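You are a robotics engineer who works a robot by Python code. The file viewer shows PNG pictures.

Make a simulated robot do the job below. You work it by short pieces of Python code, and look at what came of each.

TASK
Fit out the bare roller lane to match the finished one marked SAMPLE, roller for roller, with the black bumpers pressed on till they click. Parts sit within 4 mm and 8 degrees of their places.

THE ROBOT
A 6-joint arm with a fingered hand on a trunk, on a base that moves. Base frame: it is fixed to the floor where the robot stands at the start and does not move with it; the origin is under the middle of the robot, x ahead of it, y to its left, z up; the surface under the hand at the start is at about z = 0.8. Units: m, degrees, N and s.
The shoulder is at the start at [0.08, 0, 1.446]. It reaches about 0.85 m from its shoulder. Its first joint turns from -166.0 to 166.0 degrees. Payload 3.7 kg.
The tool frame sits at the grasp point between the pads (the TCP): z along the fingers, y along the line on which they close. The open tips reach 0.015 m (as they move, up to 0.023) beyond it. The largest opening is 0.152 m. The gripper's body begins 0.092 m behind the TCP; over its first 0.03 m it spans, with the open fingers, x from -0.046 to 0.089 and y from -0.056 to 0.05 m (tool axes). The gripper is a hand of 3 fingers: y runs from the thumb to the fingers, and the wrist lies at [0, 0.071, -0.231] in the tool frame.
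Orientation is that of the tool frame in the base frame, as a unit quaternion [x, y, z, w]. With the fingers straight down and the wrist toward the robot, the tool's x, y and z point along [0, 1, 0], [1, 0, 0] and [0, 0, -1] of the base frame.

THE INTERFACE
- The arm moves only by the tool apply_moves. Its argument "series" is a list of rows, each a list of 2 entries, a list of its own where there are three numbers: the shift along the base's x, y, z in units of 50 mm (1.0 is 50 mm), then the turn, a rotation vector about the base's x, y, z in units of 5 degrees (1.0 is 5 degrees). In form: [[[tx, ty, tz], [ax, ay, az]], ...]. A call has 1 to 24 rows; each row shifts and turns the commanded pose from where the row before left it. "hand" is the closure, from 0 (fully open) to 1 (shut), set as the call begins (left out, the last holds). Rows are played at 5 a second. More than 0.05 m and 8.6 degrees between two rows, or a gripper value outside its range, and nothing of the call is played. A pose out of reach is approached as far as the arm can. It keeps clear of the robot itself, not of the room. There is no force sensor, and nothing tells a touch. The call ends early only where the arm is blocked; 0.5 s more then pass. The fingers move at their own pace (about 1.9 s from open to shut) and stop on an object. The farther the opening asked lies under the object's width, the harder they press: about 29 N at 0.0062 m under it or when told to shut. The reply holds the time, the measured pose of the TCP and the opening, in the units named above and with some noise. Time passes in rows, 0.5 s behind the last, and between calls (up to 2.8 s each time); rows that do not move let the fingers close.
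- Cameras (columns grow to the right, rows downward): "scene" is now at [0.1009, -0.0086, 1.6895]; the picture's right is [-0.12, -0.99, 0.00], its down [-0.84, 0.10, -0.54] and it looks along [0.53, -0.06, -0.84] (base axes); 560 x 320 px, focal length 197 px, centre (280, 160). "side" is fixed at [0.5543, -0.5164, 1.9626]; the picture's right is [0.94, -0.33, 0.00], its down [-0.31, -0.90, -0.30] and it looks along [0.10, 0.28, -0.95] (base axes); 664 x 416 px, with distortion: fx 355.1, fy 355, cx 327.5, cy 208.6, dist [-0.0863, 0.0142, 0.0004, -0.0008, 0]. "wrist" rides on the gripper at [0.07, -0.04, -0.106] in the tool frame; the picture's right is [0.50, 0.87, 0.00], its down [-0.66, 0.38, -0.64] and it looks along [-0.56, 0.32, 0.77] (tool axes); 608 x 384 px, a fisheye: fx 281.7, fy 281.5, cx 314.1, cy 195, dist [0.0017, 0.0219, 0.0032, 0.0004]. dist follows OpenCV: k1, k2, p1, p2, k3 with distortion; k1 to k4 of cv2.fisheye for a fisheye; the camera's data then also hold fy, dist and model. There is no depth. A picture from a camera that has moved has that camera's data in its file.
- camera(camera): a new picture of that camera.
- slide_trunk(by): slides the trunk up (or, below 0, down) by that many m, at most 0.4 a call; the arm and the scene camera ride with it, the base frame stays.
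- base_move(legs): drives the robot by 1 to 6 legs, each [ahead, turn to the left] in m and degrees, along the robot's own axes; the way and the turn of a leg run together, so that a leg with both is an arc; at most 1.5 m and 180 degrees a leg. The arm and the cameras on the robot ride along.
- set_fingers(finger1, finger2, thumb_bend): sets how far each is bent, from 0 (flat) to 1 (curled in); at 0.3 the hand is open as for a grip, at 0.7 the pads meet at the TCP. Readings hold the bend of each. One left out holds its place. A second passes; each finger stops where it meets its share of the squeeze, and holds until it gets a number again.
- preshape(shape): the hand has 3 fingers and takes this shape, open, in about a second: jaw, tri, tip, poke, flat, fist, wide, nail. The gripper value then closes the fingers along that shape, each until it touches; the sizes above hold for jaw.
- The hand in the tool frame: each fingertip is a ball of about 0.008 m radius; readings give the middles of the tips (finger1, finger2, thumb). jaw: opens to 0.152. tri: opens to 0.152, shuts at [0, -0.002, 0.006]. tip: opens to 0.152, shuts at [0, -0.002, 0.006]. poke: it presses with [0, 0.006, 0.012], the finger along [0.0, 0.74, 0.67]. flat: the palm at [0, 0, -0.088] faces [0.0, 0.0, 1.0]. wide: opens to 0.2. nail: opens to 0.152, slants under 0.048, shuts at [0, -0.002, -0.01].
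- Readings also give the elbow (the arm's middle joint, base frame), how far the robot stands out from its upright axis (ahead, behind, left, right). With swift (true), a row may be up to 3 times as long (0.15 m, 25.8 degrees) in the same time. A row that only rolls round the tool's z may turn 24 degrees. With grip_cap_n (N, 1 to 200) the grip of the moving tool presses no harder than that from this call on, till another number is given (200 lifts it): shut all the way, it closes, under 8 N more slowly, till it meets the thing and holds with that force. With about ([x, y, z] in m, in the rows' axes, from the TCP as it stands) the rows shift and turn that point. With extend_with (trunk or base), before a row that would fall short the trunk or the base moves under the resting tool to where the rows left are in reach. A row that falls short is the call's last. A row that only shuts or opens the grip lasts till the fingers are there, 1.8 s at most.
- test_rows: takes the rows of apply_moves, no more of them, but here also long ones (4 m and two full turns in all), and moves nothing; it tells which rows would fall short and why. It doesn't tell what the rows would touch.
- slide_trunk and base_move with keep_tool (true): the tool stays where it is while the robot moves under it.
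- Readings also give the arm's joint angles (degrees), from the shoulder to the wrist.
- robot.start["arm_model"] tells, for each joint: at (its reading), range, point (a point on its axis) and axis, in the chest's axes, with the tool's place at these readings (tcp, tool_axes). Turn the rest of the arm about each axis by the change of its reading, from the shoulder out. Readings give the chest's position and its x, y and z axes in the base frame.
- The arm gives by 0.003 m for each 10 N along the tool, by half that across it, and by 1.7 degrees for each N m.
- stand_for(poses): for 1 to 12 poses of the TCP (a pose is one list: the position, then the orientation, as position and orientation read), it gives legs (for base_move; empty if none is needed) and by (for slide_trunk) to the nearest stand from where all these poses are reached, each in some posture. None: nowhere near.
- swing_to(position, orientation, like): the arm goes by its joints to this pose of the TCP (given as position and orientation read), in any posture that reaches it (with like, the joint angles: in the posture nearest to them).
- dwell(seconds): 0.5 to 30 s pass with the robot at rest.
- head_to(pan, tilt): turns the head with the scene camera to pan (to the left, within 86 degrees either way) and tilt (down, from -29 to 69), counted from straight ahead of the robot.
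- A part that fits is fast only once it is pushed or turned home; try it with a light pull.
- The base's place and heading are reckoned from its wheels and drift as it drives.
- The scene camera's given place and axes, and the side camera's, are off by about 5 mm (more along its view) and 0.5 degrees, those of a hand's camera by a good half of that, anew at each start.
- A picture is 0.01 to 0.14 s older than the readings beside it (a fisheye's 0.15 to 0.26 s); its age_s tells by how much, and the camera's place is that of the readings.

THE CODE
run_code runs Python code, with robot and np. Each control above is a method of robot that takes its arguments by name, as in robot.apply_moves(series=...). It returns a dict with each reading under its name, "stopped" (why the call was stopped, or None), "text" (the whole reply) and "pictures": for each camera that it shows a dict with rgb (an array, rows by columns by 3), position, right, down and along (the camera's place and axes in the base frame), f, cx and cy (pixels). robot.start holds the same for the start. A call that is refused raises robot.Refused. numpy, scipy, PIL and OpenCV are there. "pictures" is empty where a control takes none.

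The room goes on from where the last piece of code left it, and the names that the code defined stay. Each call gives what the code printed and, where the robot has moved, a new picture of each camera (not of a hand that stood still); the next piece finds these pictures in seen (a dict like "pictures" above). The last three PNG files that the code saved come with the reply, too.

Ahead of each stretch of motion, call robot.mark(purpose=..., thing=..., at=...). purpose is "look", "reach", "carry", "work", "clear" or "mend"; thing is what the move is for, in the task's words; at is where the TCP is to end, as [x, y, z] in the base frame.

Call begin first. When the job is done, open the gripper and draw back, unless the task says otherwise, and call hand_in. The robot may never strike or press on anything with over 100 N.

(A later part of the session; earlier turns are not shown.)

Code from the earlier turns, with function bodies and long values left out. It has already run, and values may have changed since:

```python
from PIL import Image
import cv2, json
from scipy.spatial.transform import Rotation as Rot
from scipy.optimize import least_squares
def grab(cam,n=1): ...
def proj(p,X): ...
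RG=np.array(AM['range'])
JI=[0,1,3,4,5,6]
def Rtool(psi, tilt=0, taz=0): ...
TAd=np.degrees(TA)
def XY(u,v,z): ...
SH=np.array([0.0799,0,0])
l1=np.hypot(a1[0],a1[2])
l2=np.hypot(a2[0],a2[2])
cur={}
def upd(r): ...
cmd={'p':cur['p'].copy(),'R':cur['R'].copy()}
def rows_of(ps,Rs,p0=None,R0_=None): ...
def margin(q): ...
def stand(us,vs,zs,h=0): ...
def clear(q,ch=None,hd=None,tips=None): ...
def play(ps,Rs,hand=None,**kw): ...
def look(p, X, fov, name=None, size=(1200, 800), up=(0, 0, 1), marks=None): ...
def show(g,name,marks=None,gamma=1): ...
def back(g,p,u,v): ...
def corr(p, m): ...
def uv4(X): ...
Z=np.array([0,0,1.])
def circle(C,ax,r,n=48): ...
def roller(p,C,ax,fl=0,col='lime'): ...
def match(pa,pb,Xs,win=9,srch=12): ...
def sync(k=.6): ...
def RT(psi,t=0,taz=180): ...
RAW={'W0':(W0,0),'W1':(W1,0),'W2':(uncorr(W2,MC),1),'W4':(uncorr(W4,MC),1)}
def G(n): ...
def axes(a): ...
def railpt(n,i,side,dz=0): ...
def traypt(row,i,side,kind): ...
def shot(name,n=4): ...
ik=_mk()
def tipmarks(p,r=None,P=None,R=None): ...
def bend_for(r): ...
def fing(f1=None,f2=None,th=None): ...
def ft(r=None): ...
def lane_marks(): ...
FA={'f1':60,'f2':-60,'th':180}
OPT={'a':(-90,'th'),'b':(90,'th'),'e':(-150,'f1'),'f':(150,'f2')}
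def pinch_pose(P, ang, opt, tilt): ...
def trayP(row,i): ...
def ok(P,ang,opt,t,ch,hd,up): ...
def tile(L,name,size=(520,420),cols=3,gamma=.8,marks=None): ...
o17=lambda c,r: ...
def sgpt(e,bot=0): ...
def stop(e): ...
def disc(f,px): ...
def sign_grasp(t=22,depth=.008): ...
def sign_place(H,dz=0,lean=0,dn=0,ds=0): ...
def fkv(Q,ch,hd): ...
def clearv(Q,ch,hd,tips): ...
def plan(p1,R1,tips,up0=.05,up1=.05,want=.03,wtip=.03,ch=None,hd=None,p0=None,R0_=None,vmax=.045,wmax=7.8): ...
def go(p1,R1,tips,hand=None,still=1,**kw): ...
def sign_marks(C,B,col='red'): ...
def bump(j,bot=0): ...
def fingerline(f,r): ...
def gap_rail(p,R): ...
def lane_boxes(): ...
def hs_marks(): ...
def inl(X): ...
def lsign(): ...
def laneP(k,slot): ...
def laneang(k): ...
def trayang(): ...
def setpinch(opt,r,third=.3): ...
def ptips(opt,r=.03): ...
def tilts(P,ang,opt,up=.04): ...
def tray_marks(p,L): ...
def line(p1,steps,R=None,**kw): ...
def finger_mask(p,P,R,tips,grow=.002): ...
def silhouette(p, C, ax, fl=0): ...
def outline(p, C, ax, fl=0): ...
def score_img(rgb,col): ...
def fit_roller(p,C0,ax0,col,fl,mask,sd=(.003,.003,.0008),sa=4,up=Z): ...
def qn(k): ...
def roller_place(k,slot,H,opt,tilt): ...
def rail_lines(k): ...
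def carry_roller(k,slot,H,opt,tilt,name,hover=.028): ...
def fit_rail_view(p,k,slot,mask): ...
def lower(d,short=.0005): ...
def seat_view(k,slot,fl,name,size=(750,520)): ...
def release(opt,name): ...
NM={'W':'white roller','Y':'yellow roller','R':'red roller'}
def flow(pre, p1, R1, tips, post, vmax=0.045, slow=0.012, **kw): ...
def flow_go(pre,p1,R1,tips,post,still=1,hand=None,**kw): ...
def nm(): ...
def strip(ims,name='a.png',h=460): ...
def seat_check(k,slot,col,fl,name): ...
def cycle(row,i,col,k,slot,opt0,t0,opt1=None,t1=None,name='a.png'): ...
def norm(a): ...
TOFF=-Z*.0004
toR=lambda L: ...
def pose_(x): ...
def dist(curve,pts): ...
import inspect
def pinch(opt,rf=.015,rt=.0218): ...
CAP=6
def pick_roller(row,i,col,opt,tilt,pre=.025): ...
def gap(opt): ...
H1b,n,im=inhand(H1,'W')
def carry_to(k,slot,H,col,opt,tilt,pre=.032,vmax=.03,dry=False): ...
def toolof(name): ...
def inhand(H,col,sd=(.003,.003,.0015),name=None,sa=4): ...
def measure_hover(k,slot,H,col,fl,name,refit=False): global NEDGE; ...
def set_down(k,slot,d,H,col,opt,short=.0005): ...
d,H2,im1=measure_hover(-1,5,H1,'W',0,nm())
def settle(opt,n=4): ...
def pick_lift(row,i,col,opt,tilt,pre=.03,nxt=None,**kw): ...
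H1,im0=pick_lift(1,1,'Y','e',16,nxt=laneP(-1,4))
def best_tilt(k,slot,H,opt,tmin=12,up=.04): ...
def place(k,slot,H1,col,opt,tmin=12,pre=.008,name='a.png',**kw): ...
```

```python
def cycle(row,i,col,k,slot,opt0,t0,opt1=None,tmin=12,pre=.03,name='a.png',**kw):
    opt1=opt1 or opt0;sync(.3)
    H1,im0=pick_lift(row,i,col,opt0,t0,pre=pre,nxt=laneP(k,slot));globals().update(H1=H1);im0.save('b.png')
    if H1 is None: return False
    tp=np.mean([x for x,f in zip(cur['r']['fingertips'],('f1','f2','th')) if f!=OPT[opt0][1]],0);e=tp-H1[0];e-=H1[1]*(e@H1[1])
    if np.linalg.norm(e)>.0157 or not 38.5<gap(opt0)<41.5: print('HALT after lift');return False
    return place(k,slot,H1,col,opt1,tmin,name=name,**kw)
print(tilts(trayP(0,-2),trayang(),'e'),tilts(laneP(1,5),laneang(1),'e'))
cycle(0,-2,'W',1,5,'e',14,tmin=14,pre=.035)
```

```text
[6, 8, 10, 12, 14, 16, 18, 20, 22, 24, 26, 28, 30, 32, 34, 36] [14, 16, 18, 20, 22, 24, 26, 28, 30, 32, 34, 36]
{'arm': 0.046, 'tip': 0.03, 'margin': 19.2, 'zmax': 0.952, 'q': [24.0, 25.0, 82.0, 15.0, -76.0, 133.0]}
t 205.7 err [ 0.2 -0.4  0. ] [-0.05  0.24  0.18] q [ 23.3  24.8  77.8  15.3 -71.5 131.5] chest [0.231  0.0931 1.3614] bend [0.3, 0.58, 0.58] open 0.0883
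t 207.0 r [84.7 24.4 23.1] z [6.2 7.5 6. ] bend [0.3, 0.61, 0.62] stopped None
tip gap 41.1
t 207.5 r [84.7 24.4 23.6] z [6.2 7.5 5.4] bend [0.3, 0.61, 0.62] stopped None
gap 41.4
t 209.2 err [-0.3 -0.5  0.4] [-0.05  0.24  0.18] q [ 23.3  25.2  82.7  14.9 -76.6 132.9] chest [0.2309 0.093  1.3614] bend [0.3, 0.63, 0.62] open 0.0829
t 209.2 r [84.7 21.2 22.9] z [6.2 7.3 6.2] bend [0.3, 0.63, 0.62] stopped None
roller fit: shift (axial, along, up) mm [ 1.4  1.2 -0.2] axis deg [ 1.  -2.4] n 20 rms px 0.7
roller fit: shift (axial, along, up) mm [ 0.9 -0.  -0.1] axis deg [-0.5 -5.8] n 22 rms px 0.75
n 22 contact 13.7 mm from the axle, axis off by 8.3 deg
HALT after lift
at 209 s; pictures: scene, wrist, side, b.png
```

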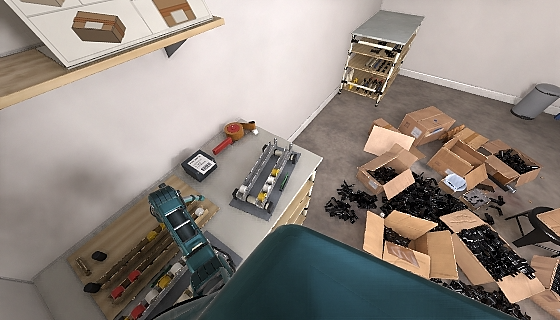

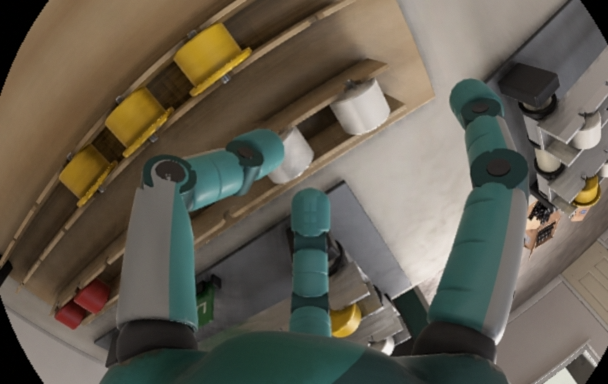

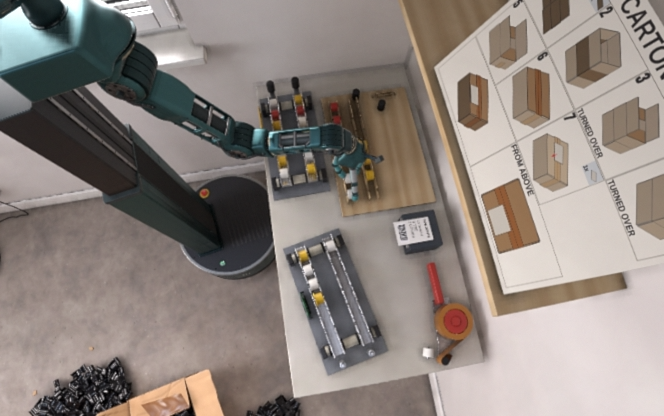

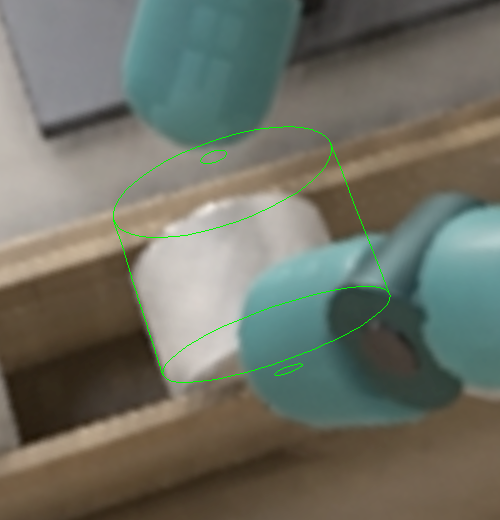

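```python
CAP=9
def pinch(opt,rf=.015,rt=.020):
    t=OPT[opt][1];v={f:(None if f==t else bend_for(rt if f=='th' else (rf if t!='th' else .018))) for f in FA};r=fing(v['f1'],v['f2'],v['th'])
    print('tip gap %.1f'%gap(opt))
print(G('tr'))
p=shot(nm());Nt=axes(G('tr')[3])[1]
for (row,i) in ((0,-3),):
    C0_=traypt(row,i,0,'pin');C,a_,e=fit_roller(p,C0_,Nt,'W',0,finger_mask(p,*toolof(list(RAW)[-1]),cur['r']['fingertips']),sd=(.002,.002,.001),sa=2)
pG,RG_=pinch_pose(trayP(0,-2),trayang(),'e',14);pG=pG+TOFF
robot.mark(purpose='mend',thing='white roller',at=pG.tolist())
setpinch('e',.030)
line(pG,[.15,.45,.75,.93,1,1],grip_cap_n=CAP)
n1=nm();p1=shot(n1);pinch('e');g=settle('e');n2=nm();p2=shot(n2)
C=traypt(0,-2,0,'pin')
strip([show(look(p,C,.08,None,(700,620),up=Z),None,roller(p,C,Nt,0),.8) for p in(p1,p2)],'a.png',h=620)
```

```text
[ 0.7778691   0.14457631  0.84047099 -0.00753077  0.0580068   0.07451018
  0.02947419  0.00635124  0.03310298  0.19950607]
roller fit: shift (axial, along, up) mm [-1.1 -0.4  0.8] axis deg [-1.   3.3] n 68 rms px 0.44
t 210.5 r [84.7 26.1 31.3] z [6.2 6.7 6.1] bend [0.3, 0.6, 0.58] stopped None
t 211.8 err [-0.   0.5  0.1] [0.02 0.34 0.17] q [ 23.3  24.7  77.9  15.3 -71.5 131.5] chest [0.231  0.093  1.3614] bend [0.3, 0.58, 0.58] open 0.0883
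t 213.2 r [84.7 22.3 22.7] z [6.2 8.4 6.2] bend [0.3, 0.62, 0.63] stopped None
tip gap 38.9
t 213.7 r [84.7 22.3 22.7] z [6.2 8.4 6.2] bend [0.3, 0.62, 0.63] stopped None
gap 38.9
at 214 s; pictures: scene, wrist, side, a.png
```

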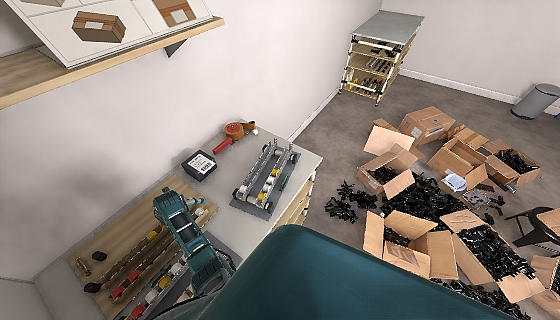

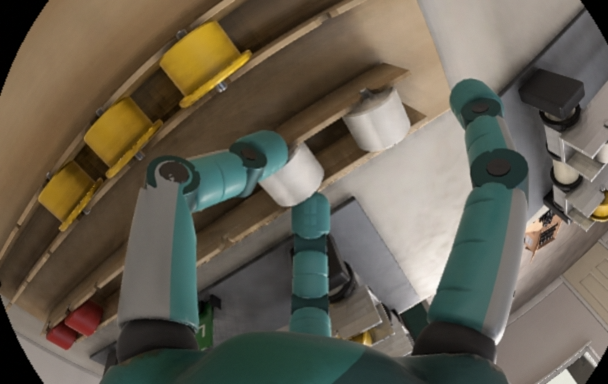

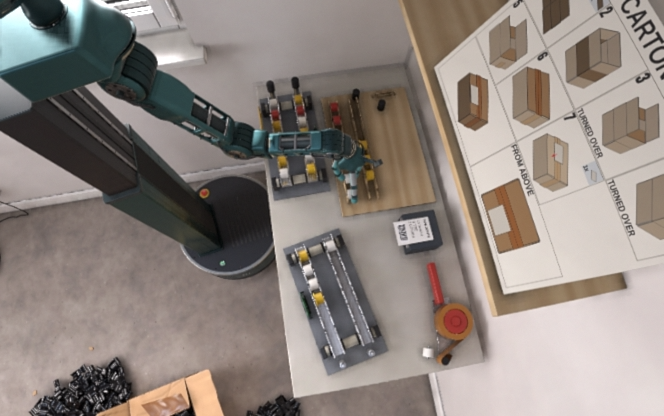

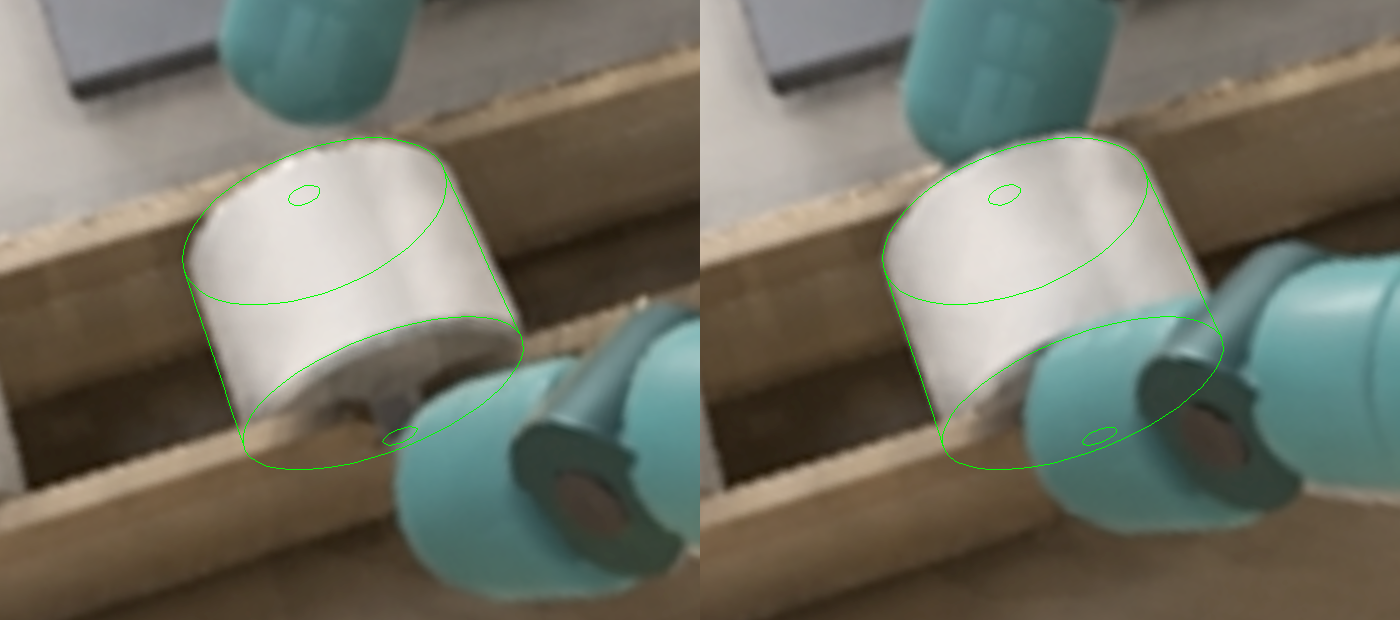

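```python
def lift_check(H,col,opt,nxt):
    robot.mark(purpose='carry',thing=NM[col],at=np.asarray(nxt).tolist())
    line(cmd['p']+Z*(.03 if col=='Y' else .026),[.03,.12,.35,.65,.9,1,1]);ft()
    H1,n,im=inhand(H,col);tp=np.mean([x for x,f in zip(cur['r']['fingertips'],('f1','f2','th')) if f!=OPT[opt][1]],0)
    e=tp-H1[0];e-=H1[1]*(e@H1[1]);off=np.degrees(np.arccos(abs(H1[1]@H[1])));print('n',n,'gap %.1f contact %.1f mm from the axle, axis off by %.1f deg'%(gap(opt),np.linalg.norm(e)*1e3,off))
    return H1,im,(n>35 and np.linalg.norm(e)<.0157 and off<10 and 37.5<gap(opt)<41)
C=traypt(0,-2,0,'pin')+TOFF;H=(RG_.T@(C-pG),RG_.T@Nt)
H1,im,good=lift_check(H,'W','e',laneP(1,5));im.save('b.png');print(H1,good)
upd(robot.dwell(seconds=1.5));ft();H1b,n,_=inhand(H1,'W');print(H1b)
```

```text
t 215.2 err [-0.6  0.2  0.5] [-0.11  0.15  0.19] q [ 23.3  25.3  82.7  14.9 -76.7 132.9] chest [0.231  0.0929 1.3614] bend [0.3, 0.62, 0.63] open 0.0816
t 215.2 r [84.7 22.3 22.7] z [6.2 8.4 6.2] bend [0.3, 0.62, 0.63] stopped None
roller fit: shift (axial, along, up) mm [-0.9  0.5  0.2] axis deg [-0.8  0.3] n 52 rms px 0.27
roller fit: shift (axial, along, up) mm [ 0.1 -0.   0.1] axis deg [ 0.1 -0.1] n 52 rms px 0.27
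n 52 gap 38.9 contact 12.8 mm from the axle, axis off by 0.7 deg
(array([-0.012797  , -0.00644086,  0.01975368]), array([ 0.49070207, -0.87130533, -0.00620414])) True
t 216.7 r [84.7 22.3 22.7] z [6.2 8.4 6.2] bend [0.3, 0.62, 0.63] stopped None
roller fit: shift (axial, along, up) mm [-0.1 -0.  -0.1] axis deg [-0.2  0.2] n 52 rms px 0.26
roller fit: shift (axial, along, up) mm [ 0.1 -0.   0.1] axis deg [0.1 0. ] n 52 rms px 0.25
(array([-0.01279322, -0.00646325,  0.01975804]), array([ 0.49080554, -0.8712087 , -0.01026269]))
at 217 s; pictures: scene, wrist, side, b.png
```

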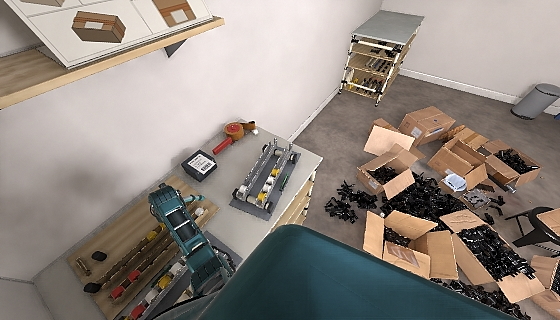

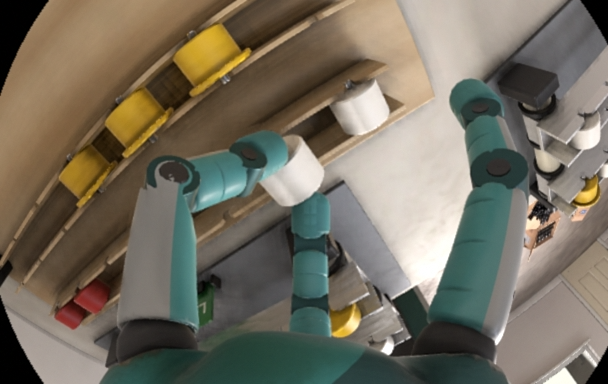

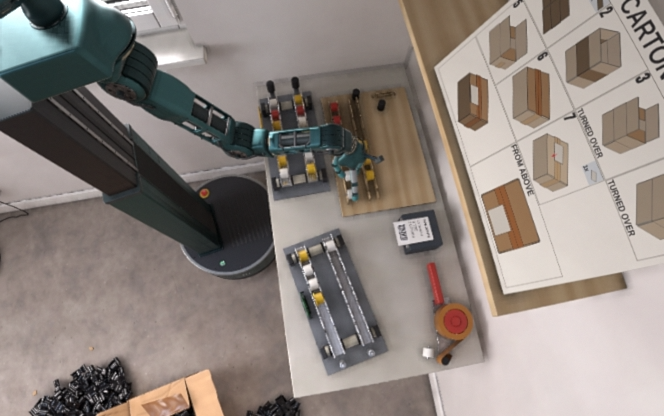

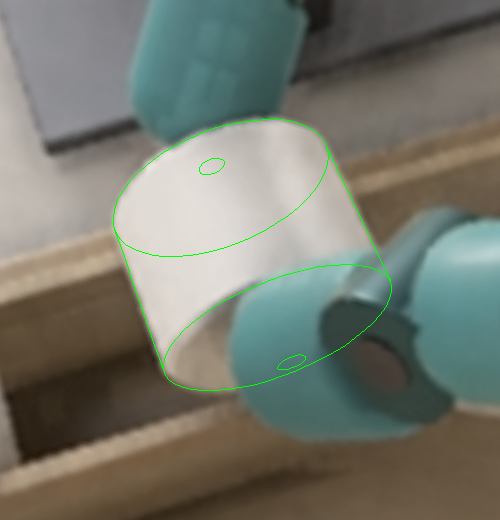

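```python
place(1,5,H1b,'W','e',14)
```

```text
tilt 14
{'arm': 0.047, 'tip': 0.028, 'margin': 25.2, 'zmax': 0.963, 'q': [62.0, 51.0, 45.0, 33.0, -87.0, 85.0]}
t 220.2 err [-0.6 -0.3 -0.5] [-0.02  0.2   0.08] q [ 61.5  51.3  43.   33.2 -85.3  83.2] chest [0.2311 0.0928 1.3614] bend [0.3, 0.62, 0.63] open 0.0816
t 220.2 r [84.7 22.3 22.7] z [6.2 8.4 6.2] bend [0.3, 0.62, 0.63] stopped None
roller fit: shift (axial, along, up) mm [0.3 0.1 0.3] axis deg [-0.2  0. ] n 44 rms px 0.36
rail in view: dn 0.1 (score 82) ds 0.2 (score 50) n 208
to go: along 1.4 across -0.4 down 27.7; axis yaw -0.1 tilt 0.2
t 222.1 err [-0.4 -1.4  0.3] [-0.18  0.31  0.14] q [ 61.5  52.4  34.8  33.6 -79.3  79.3] chest [0.2303 0.0928 1.3615] bend [0.3, 0.62, 0.64] open 0.0818
t 222.1 r [84.7 21.7 22. ] z [6.2 6.6 6.4] bend [0.3, 0.62, 0.64] stopped None
roller fit: shift (axial, along, up) mm [-2.7  1.3 -0.1] axis deg [ 1.6 -0.4] n 39 rms px 0.89
NOT RELEASED
at 222 s; pictures: scene, wrist, side, a.png
```

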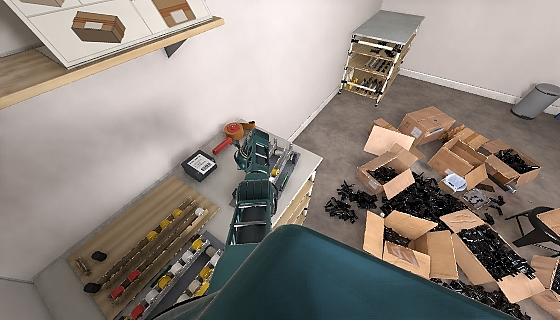

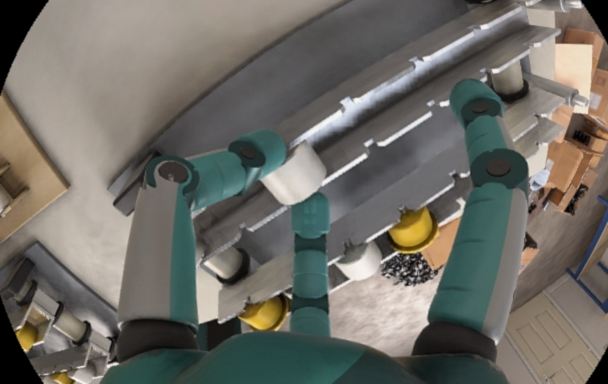

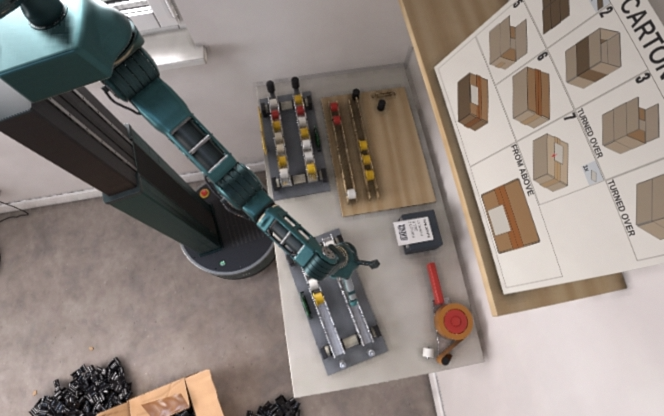

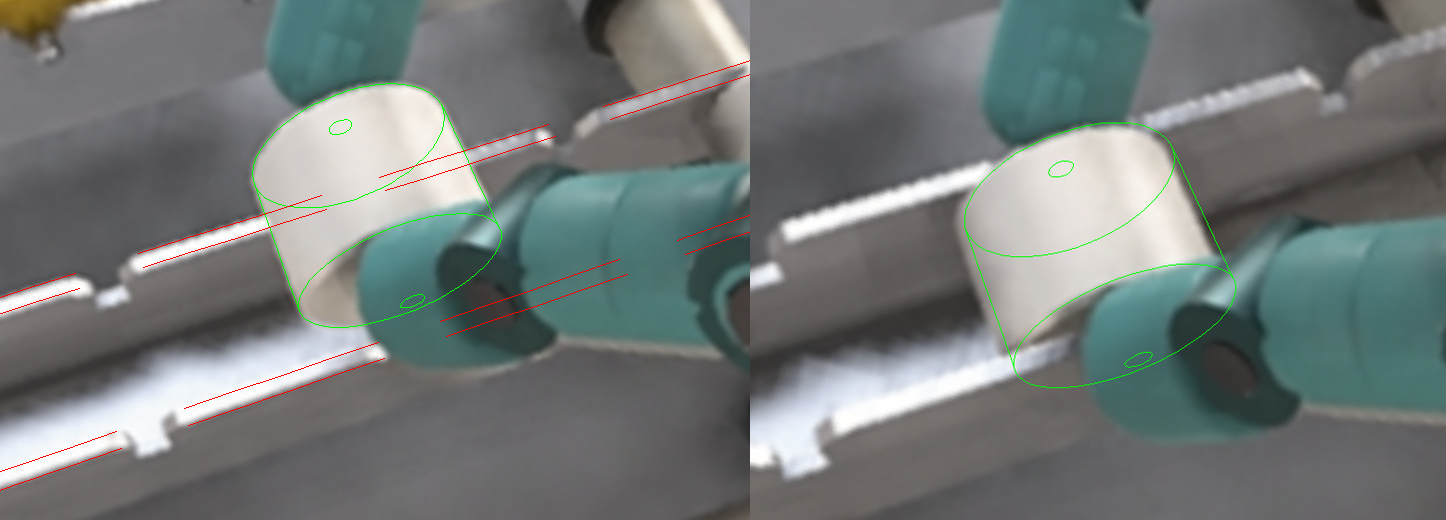

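```python
def wall_mask(p,k,slot,m):
    A,N=axes(G(qn(k))[3]);T_=railpt(qn(k),slot-4,0,0);sg=np.sign((p['position']-T_)@N)
    X_=np.array([T_+A*s+N*sg*n+Z*z for s in np.linspace(-.03,.03,7) for n,z in((.0120,.001),(.0167,.001),(.0167,-.03),(.0137,-.03))])
    cv2.fillConvexPoly(m,cv2.convexHull(np.round(proj(p,X_)).astype(np.int32)),1);return m
def set_down(k,slot,d,H,col,opt,short=.0005):
    fl=-1 if col=='Y' else 0
    assert np.hypot(d[0],d[1])<.0045
    a=cur['R']@H[1];Nn=axes(G(qn(k))[3])[1];Nn=Nn*np.sign(a@Nn);Rc=Rot.from_rotvec(np.cross(a,Nn)*.75).as_matrix()
    R1=Rc@cmd['R'];p0=cmd['p']+cmd['R']@H[0]-R1@H[0]+d*[1,1,0]
    play([p0+Z*(d[2]+short)*s for s in(.06,.28,.54,.75,.9,1,1)],[R1]*7);ft()
    name=nm();p=shot(name);P=toolof(name);m=wall_mask(p,k,slot,finger_mask(p,*P,cur['r']['fingertips']))
    C0=P[0]+P[1]@H[0];C,a,e=fit_roller(p,C0,P[1]@H[1],col,fl,m,sd=(.002,.003,.001),sa=3)
    if np.linalg.norm(C-C0)>.003 or len(e)<12:
        print('NOT RELEASED');return False,show(look(p,C0,.10,None,(750,560),up=Z),None,roller(p,C0,P[1]@H[1],fl),.9)
    release(opt,NM[col]);return True,seat_check(k,slot,col,fl,nm())
release('e','white roller');seat_check(1,5,'W',0,nm()).save('a.png')
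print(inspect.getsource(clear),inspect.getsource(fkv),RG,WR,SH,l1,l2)
```

```text
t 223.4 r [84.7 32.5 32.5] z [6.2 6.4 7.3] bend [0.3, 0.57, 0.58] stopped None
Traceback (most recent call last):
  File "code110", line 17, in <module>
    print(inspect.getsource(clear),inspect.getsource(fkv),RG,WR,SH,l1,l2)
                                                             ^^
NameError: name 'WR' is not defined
at 224 s; pictures: scene, wrist, side, a.png
```

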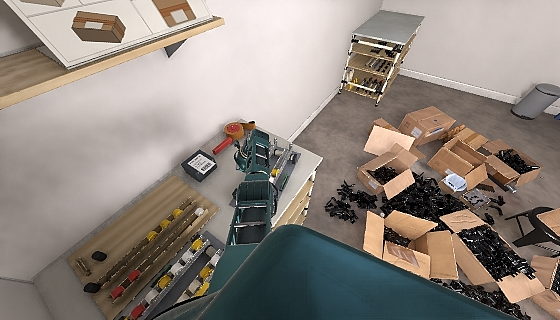

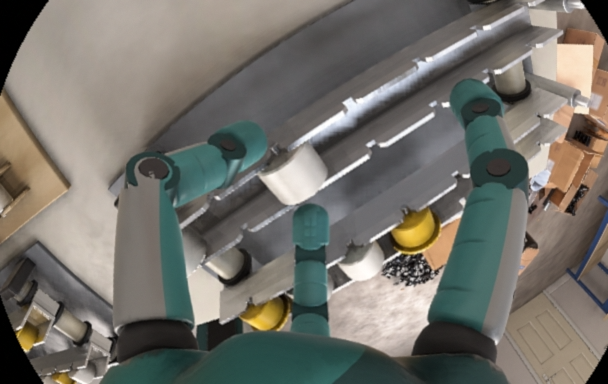

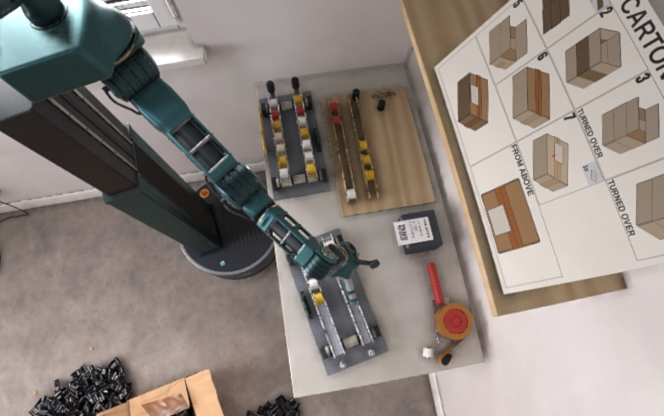

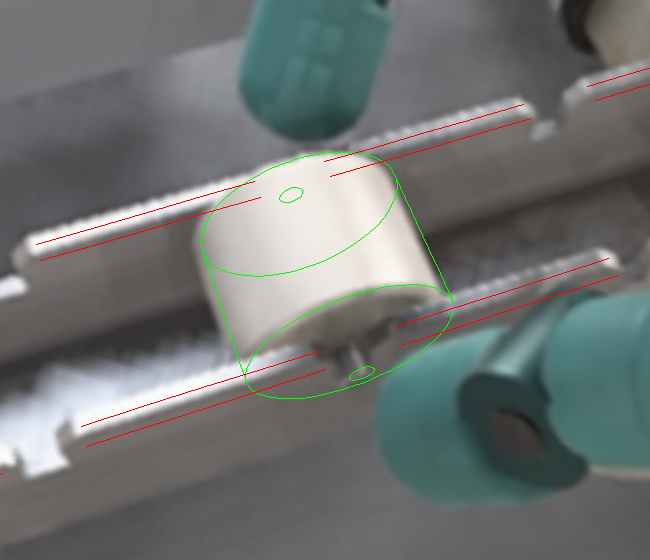

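```python
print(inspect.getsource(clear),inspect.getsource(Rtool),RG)
def mt(P,ang,opt,ch,hd,up=.04,t0=12):
    for t in range(t0,34,2):
        if ok(P,ang,opt,t,ch,hd,up): return t
    return 0
for vs in(.0,.03,.06):
  for zs in(1.22,1.25,1.28,1.31):
    ch,hd=stand(.295,vs,zs)
    s='v%.2f z%.2f pick'%(vs,zs)
    for (row,i) in((0,3),(0,2),(0,-3),(1,0),(1,-1),(1,-2)): s+=' %d%+d:a%d,e%d'%(row,i,mt(trayP(row,i),trayang(),'a',ch,hd),mt(trayP(row,i),trayang(),'e',ch,hd))
    s+=' | place'
    for (k,j) in((-1,1),(-1,2),(-1,3),(1,2),(1,3),(1,4),(1,6)): s+=' %s%d:b%d,e%d'%('N' if k<0 else 'F',j,mt(laneP(k,j),laneang(k),'b',ch,hd),mt(laneP(k,j),laneang(k),'e',ch,hd))
    print(s)
```

```text
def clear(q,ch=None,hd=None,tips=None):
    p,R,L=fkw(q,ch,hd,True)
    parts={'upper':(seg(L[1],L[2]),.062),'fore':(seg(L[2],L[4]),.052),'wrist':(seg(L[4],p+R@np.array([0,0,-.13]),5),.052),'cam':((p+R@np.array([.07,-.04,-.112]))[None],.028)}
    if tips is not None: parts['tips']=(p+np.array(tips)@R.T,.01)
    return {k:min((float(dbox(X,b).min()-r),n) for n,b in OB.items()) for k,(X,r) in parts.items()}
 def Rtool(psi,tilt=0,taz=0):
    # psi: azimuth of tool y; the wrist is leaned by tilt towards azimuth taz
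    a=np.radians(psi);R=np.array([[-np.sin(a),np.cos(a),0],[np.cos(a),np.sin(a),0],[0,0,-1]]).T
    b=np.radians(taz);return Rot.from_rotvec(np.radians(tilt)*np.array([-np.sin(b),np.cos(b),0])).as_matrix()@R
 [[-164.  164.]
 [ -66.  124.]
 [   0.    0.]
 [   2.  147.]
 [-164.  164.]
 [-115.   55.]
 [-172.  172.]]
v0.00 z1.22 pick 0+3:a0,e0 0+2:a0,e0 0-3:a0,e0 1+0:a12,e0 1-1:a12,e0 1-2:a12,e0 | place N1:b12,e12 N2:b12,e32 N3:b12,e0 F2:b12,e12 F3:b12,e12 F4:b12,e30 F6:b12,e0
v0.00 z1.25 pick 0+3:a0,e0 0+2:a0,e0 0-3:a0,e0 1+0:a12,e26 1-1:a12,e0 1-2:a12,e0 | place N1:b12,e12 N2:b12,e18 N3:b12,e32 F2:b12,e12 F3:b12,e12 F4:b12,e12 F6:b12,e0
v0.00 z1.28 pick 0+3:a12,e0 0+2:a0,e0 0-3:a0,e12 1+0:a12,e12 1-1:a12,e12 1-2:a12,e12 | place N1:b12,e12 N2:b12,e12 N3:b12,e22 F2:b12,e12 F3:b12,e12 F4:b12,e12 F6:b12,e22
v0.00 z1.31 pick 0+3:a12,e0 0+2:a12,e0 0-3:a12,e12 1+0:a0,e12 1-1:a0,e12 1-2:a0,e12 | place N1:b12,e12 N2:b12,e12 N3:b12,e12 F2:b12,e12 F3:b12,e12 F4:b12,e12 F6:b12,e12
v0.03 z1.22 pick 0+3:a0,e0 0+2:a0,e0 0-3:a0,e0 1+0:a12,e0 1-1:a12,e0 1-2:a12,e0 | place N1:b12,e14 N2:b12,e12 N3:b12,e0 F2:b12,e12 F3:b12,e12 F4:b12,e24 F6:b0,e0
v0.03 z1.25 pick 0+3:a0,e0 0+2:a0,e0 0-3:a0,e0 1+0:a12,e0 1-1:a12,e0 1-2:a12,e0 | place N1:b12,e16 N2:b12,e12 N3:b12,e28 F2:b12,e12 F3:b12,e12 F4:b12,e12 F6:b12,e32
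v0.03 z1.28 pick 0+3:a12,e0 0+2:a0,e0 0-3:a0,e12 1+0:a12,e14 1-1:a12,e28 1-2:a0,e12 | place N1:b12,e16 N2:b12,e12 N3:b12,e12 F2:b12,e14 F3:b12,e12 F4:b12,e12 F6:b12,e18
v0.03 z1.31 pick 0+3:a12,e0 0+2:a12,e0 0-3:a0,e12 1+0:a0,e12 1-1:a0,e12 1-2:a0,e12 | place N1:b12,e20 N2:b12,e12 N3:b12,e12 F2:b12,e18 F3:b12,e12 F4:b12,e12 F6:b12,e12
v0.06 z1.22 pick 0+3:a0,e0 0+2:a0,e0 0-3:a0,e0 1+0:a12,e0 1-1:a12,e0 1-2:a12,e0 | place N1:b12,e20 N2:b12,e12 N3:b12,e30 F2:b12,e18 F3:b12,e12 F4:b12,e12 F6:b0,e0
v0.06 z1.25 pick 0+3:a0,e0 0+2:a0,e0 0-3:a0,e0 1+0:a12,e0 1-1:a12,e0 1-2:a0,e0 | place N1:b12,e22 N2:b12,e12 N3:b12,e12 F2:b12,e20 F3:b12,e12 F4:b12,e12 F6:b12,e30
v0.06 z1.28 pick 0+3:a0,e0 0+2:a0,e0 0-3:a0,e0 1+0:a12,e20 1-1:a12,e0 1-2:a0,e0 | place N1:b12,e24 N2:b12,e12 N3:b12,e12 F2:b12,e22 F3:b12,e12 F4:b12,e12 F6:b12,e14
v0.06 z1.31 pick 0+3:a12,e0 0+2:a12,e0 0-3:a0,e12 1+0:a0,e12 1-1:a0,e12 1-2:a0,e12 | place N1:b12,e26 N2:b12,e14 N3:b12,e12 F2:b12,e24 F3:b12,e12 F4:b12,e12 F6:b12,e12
at 224 s; pictures: none, as the robot has not moved
```

```python
def rep(P,ang,opt,t,ch,hd,up=.035):
    p,R=pinch_pose(P,ang,opt,t);q,d=ik(p,R,ch,hd);q2,d2=ik(p+Z*up,R,ch,hd)
    if q is None: return 'x'
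    c=clear(q,ch,hd);return 'd%.3f m%.0f c%.0f'%(d,min(margin(q),margin(q2)),min(c['upper'][0],c['fore'][0])*1e3)
for vs in(-.015,.0,.015):
  for zs in(1.285,1.30):
    ch,hd=stand(.295,vs,zs);print('v%.3f z%.3f'%(vs,zs))
    print('  a',[(r_,i,rep(trayP(r_,i),trayang(),'a',12,ch,hd)) for r_,i in((0,3),(0,2),(1,0),(1,-1),(1,-2))])
    print('  e',[(r_,i,rep(trayP(r_,i),trayang(),'e',14,ch,hd)) for r_,i in((0,-3),(1,0),(1,-1),(1,-2))])
    print('  place',[(k,j,o,mt(laneP(k,j),laneang(k),o,ch,hd)) for k,j,o in((1,1,'e'),(1,1,'b'),(-1,1,'e'),(-1,2,'b'),(1,2,'b'),(1,3,'b'),(1,6,'b'))],rep(laneP(1,6),laneang(1),'b',12,ch,hd))
```

```text
v-0.015 z1.285
  a [(0, 3, 'd0.576 m36 c43'), (0, 2, 'd0.556 m28 c19'), (1, 0, 'd0.600 m26 c111'), (1, -1, 'd0.597 m21 c119'), (1, -2, 'd0.600 m17 c106')]
  e [(0, -3, 'd0.464 m23 c36'), (1, 0, 'd0.560 m7 c34'), (1, -1, 'd0.545 m13 c27'), (1, -2, 'd0.536 m19 c37')]
  place [(1, 1, 'e', 16), (1, 1, 'b', 12), (-1, 1, 'e', 12), (-1, 2, 'b', 12), (1, 2, 'b', 12), (1, 3, 'b', 12), (1, 6, 'b', 12)] d0.427 m17 c59
v-0.015 z1.300
  a [(0, 3, 'd0.582 m38 c59'), (0, 2, 'd0.562 m30 c33'), (1, 0, 'd0.605 m20 c140'), (1, -1, 'd0.603 m23 c130'), (1, -2, 'd0.606 m19 c106')]
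  e [(0, -3, 'd0.470 m24 c47'), (1, 0, 'd0.566 m6 c48'), (1, -1, 'd0.551 m13 c39'), (1, -2, 'd0.541 m19 c47')]
  place [(1, 1, 'e', 18), (1, 1, 'b', 12), (-1, 1, 'e', 12), (-1, 2, 'b', 12), (1, 2, 'b', 12), (1, 3, 'b', 12), (1, 6, 'b', 12)] d0.433 m19 c69
v0.000 z1.285
  a [(0, 3, 'd0.571 m34 c36'), (0, 2, 'd0.551 m26 c14'), (1, 0, 'd0.599 m24 c106'), (1, -1, 'd0.598 m19 c116'), (1, -2, 'd0.602 m16 c106')]
  e [(0, -3, 'd0.464 m23 c34'), (1, 0, 'd0.556 m8 c29'), (1, -1, 'd0.542 m15 c22'), (1, -2, 'd0.534 m21 c31')]
  place [(1, 1, 'e', 20), (1, 1, 'b', 12), (-1, 1, 'e', 12), (-1, 2, 'b', 12), (1, 2, 'b', 12), (1, 3, 'b', 12), (1, 6, 'b', 12)] d0.431 m19 c55
v0.000 z1.300
  a [(0, 3, 'd0.577 m36 c51'), (0, 2, 'd0.558 m28 c28'), (1, 0, 'd0.604 m22 c131'), (1, -1, 'd0.603 m22 c130'), (1, -2, 'x')]
  e [(0, -3, 'd0.471 m26 c39'), (1, 0, 'd0.561 m8 c43'), (1, -1, 'd0.548 m15 c34'), (1, -2, 'd0.540 m21 c41')]
  place [(1, 1, 'e', 22), (1, 1, 'b', 12), (-1, 1, 'e', 12), (-1, 2, 'b', 12), (1, 2, 'b', 12), (1, 3, 'b', 12), (1, 6, 'b', 12)] d0.438 m21 c65
v0.015 z1.285
  a [(0, 3, 'd0.565 m32 c29'), (0, 2, 'd0.547 m25 c10'), (1, 0, 'd0.598 m23 c101'), (1, -1, 'd0.598 m18 c115'), (1, -2, 'd0.604 m15 c106')]
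  e [(0, -3, 'd0.465 m23 c26'), (1, 0, 'd0.552 m10 c25'), (1, -1, 'd0.540 m16 c17'), (1, -2, 'd0.533 m22 c25')]
  place [(1, 1, 'e', 24), (1, 1, 'b', 12), (-1, 1, 'e', 14), (-1, 2, 'b', 12), (1, 2, 'b', 12), (1, 3, 'b', 12), (1, 6, 'b', 12)] d0.436 m20 c52
v0.015 z1.300
  a [(0, 3, 'd0.571 m34 c44'), (0, 2, 'd0.554 m27 c24'), (1, 0, 'd0.604 m24 c126'), (1, -1, 'd0.604 m21 c130'), (1, -2, 'x')]
  e [(0, -3, 'd0.471 m25 c32'), (1, 0, 'd0.557 m10 c38'), (1, -1, 'd0.545 m16 c29'), (1, -2, 'd0.539 m22 c36')]
  place [(1, 1, 'e', 24), (1, 1, 'b', 12), (-1, 1, 'e', 14), (-1, 2, 'b', 12), (1, 2, 'b', 12), (1, 3, 'b', 12), (1, 6, 'b', 12)] d0.443 m22 c63
at 224 s; pictures: none, as the robot has not moved
```

```python
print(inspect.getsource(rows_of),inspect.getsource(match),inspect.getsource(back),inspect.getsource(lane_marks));print(robot.start['stands out'],cur['r']['stands out'],uv4(np.array(cur['r']['robot x, y, heading'][:2]+[0])))
s1=grab('side',6);Image.fromarray(s1['rgb'][150:300,160:310]).resize((1050,1050),Image.BICUBIC).save('a.png')
```

```text
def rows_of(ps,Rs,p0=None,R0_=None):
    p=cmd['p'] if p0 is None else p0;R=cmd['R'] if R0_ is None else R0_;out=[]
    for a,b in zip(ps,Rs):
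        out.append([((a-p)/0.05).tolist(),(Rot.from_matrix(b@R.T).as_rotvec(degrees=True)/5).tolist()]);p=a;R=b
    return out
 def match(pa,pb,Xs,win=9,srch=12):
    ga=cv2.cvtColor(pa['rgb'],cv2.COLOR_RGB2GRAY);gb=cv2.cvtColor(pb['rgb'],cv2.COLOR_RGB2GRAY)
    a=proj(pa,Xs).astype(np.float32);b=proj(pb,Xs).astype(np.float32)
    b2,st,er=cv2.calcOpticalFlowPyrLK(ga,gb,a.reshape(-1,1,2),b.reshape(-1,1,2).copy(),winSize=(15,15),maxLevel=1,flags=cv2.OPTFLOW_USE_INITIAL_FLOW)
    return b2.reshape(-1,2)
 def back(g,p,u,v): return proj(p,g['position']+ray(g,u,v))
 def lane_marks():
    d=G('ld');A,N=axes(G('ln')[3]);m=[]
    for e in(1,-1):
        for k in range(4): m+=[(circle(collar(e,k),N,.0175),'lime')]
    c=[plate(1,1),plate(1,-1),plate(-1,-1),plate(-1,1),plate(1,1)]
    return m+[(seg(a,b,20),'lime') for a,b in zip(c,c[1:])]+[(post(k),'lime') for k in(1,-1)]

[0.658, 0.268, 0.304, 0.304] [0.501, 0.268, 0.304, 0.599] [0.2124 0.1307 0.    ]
at 224 s; pictures: a.png
```

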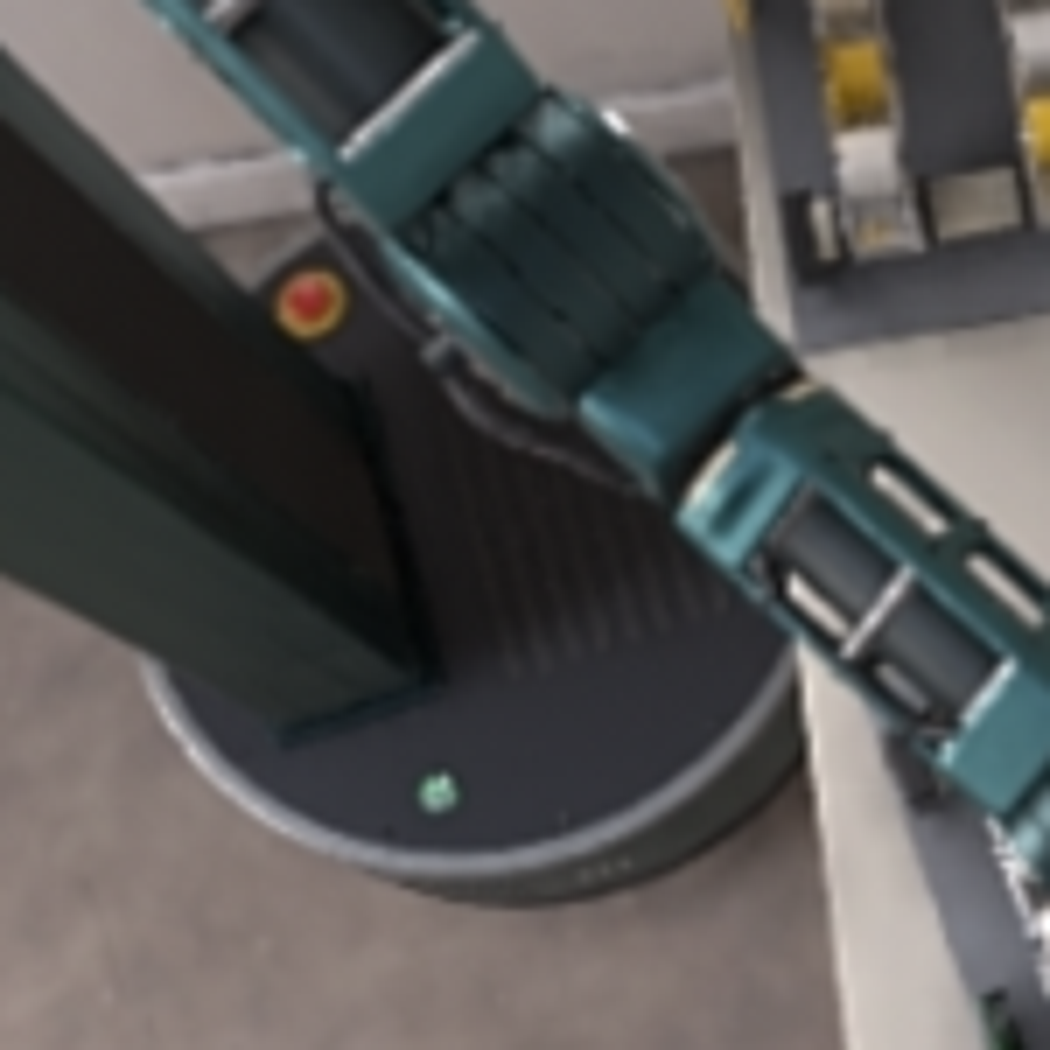

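```python
def simlegs(x,legs,n=12):
    out=[np.array(x,float)]
    for a,t in legs:
        for i in range(n):
            u,v,h=out[-1];hm=np.radians(h+t/n/2);out.append(np.array([u+a/n*np.cos(hm),v+a/n*np.sin(hm),h+t/n]))
    return np.array(out)
def chest_of(b,z): return XY(b[0],b[1],z),b[2]+TAd
b0=np.r_[uv4(np.array(cur['r']['robot x, y, heading'][:2]+[0]))[:2],cur['hd']-TAd];print(b0)
def legs_to(b0,b1,hm=-88,back=.05):
    f=lambda x:simlegs(b0,[[-back,hm-b0[2]],[x[0],0],[x[1],b1[2]-hm]])[-1][:2]-np.array(b1[:2])
    x=least_squares(f,[.1,.05]).x;return [[-back,hm-b0[2]],[x[0],0],[x[1],b1[2]-hm]]
LEGS=legs_to(b0,(.213,-.008,0));print(LEGS);B_=simlegs(b0,LEGS);print(B_[::3].round(3))
PK=XY(.70,-.08,.995);RK=RT(-150,12,90)
for b in B_[::3]:
    ch,hd=chest_of(b,cur['ch'][2]);q,d=ik(PK,RK,ch,hd);c=clear(q,ch,hd);print(q[JI].round(),round(d,3),round(margin(q)),{k:round(v[0],3) for k,v in c.items()})
```

```text
[0.2124     0.1307     9.95131582]
[[-0.05, np.float64(-97.95131581775117)], [np.float64(0.1375135093690186), 0], [np.float64(0.046247373216248645), 88]]
[[ 2.1200e-01  1.3100e-01  9.9510e+00]
 [ 2.0000e-01  1.3100e-01 -1.4537e+01]
 [ 1.8900e-01  1.3700e-01 -3.9024e+01]
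 [ 1.8100e-01  1.4600e-01 -6.3512e+01]
 [ 1.7800e-01  1.5900e-01 -8.8000e+01]
 [ 1.7900e-01  1.2400e-01 -8.8000e+01]
 [ 1.8000e-01  9.0000e-02 -8.8000e+01]
 [ 1.8200e-01  5.5000e-02 -8.8000e+01]
 [ 1.8300e-01  2.1000e-02 -8.8000e+01]
 [ 1.8500e-01  1.0000e-02 -6.6000e+01]
 [ 1.9200e-01  0.0000e+00 -4.4000e+01]
 [ 2.0200e-01 -6.0000e-03 -2.2000e+01]
 [ 2.1300e-01 -8.0000e-03  0.0000e+00]]
[  41.   28.  105.   26. -105.  128.] 0.428 10 {'upper': 0.062, 'fore': 0.072, 'wrist': 0.176, 'cam': 0.164}
[  12.   27.  106.   23. -104.  132.] 0.424 11 {'upper': 0.07, 'fore': 0.08, 'wrist': 0.176, 'cam': 0.164}
[ -17.   29.  102.   21. -101.  134.] 0.438 14 {'upper': 0.086, 'fore': 0.096, 'wrist': 0.176, 'cam': 0.164}
[-45.  33.  94.  19. -97. 135.] 0.465 18 {'upper': 0.107, 'fore': 0.117, 'wrist': 0.176, 'cam': 0.164}
[-70.  39.  84.  18. -92. 134.] 0.499 23 {'upper': 0.129, 'fore': 0.139, 'wrist': 0.176, 'cam': 0.164}
[-74.  37.  87.  16. -92. 138.] 0.489 23 {'upper': 0.132, 'fore': 0.142, 'wrist': 0.176, 'cam': 0.164}
[-78.  36.  90.  14. -93. 142.] 0.481 22 {'upper': 0.138, 'fore': 0.148, 'wrist': 0.176, 'cam': 0.164}
[-83.  35.  91.  12. -93. 145.] 0.475 22 {'upper': 0.145, 'fore': 0.155, 'wrist': 0.176, 'cam': 0.164}
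[-87.  35.  92.   9. -92. 149.] 0.472 23 {'upper': 0.155, 'fore': 0.165, 'wrist': 0.176, 'cam': 0.164}
[-66.  30. 101.   9. -97. 150.] 0.441 18 {'upper': 0.142, 'fore': 0.152, 'wrist': 0.176, 'cam': 0.164}
[ -42.   26.  109.   10. -100.  149.] 0.412 15 {'upper': 0.127, 'fore': 0.137, 'wrist': 0.176, 'cam': 0.164}
[ -17.   22.  115.   12. -104.  148.] 0.388 11 {'upper': 0.11, 'fore': 0.12, 'wrist': 0.176, 'cam': 0.164}
[  10.   20.  118.   15. -106.  145.] 0.375 9 {'upper': 0.093, 'fore': 0.103, 'wrist': 0.176, 'cam': 0.164}
at 224 s; pictures: none, as the robot has not moved
```

```python
PK=XY(.745,-.055,.985);RK=RT(-150,14,90)
print(max(ik(PK,RK,*chest_of(b,cur['ch'][2]))[1] for b in B_))
robot.mark(purpose='reach',thing='white roller',at=trayP(0,-3).tolist())
sync(.3);ps,Rs=flow(.03,PK,RK,ptips('e'),.0001,up0=.03,up1=0.0);play(ps+ps[-1:],Rs+Rs[-1:])
nA=nm();pA=shot(nA);PA=(cur['p'].copy(),cur['R'].copy());sA=grab('side',6)
r=upd(robot.base_move(legs=[[float(a),float(b)] for a,b in LEGS],keep_tool=True));print(r['text'])
nB=nm();pB=shot(nB)
strip([Image.fromarray(pA['rgb']),Image.fromarray(pB['rgb'])],'a.png',h=480)
```

```text
0.535025581508327
{'arm': 0.06, 'tip': 0.033, 'margin': 16.8, 'zmax': 0.985, 'q': [34.0, 30.0, 97.0, 20.0, -98.0, 130.0]}
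t 226.1 err [-0.5 -0.8  0.2] [-0.18  0.06 -0.23] q [ 34.   30.3  97.6  20.1 -98.3 129.7] chest [0.231  0.093  1.3614] bend [0.3, 0.58, 0.58] open 0.0882
time: 255.7
position: [0.7275, -0.1769, 0.9855]
orientation: [0.817, -0.565, 0.052, 0.108]
opening: 0.0882
shape: fingers
bend: [0.3, 0.58, 0.58]
fingertips: [[0.0734, 0.0423, 0.0062], [-0.0272, 0.015, 0.0064], [0.0005, -0.0313, 0.0063]]
joint angles: [3.7, 24.8, 0.0, 107.8, 9.9, -98.8, 146.0]
elbow: [0.4568, -0.0983, 1.0664]
trunk travel left (down, up): [-0.722, 0.118]
robot x, y, heading: [0.2102, -0.0435, -9.5]
stands out: [0.63, 0.268, 0.304, 0.304]
chest position: [0.2111, -0.0416, 1.361]
chest axes: [[0.9856, -0.169, -0.0002], [0.169, 0.9856, 0.0], [0.0001, -0.0001, 1.0]]
head pan, tilt: [-65.1, 49.9]
at 256 s; pictures: scene, wrist, side, a.png
```

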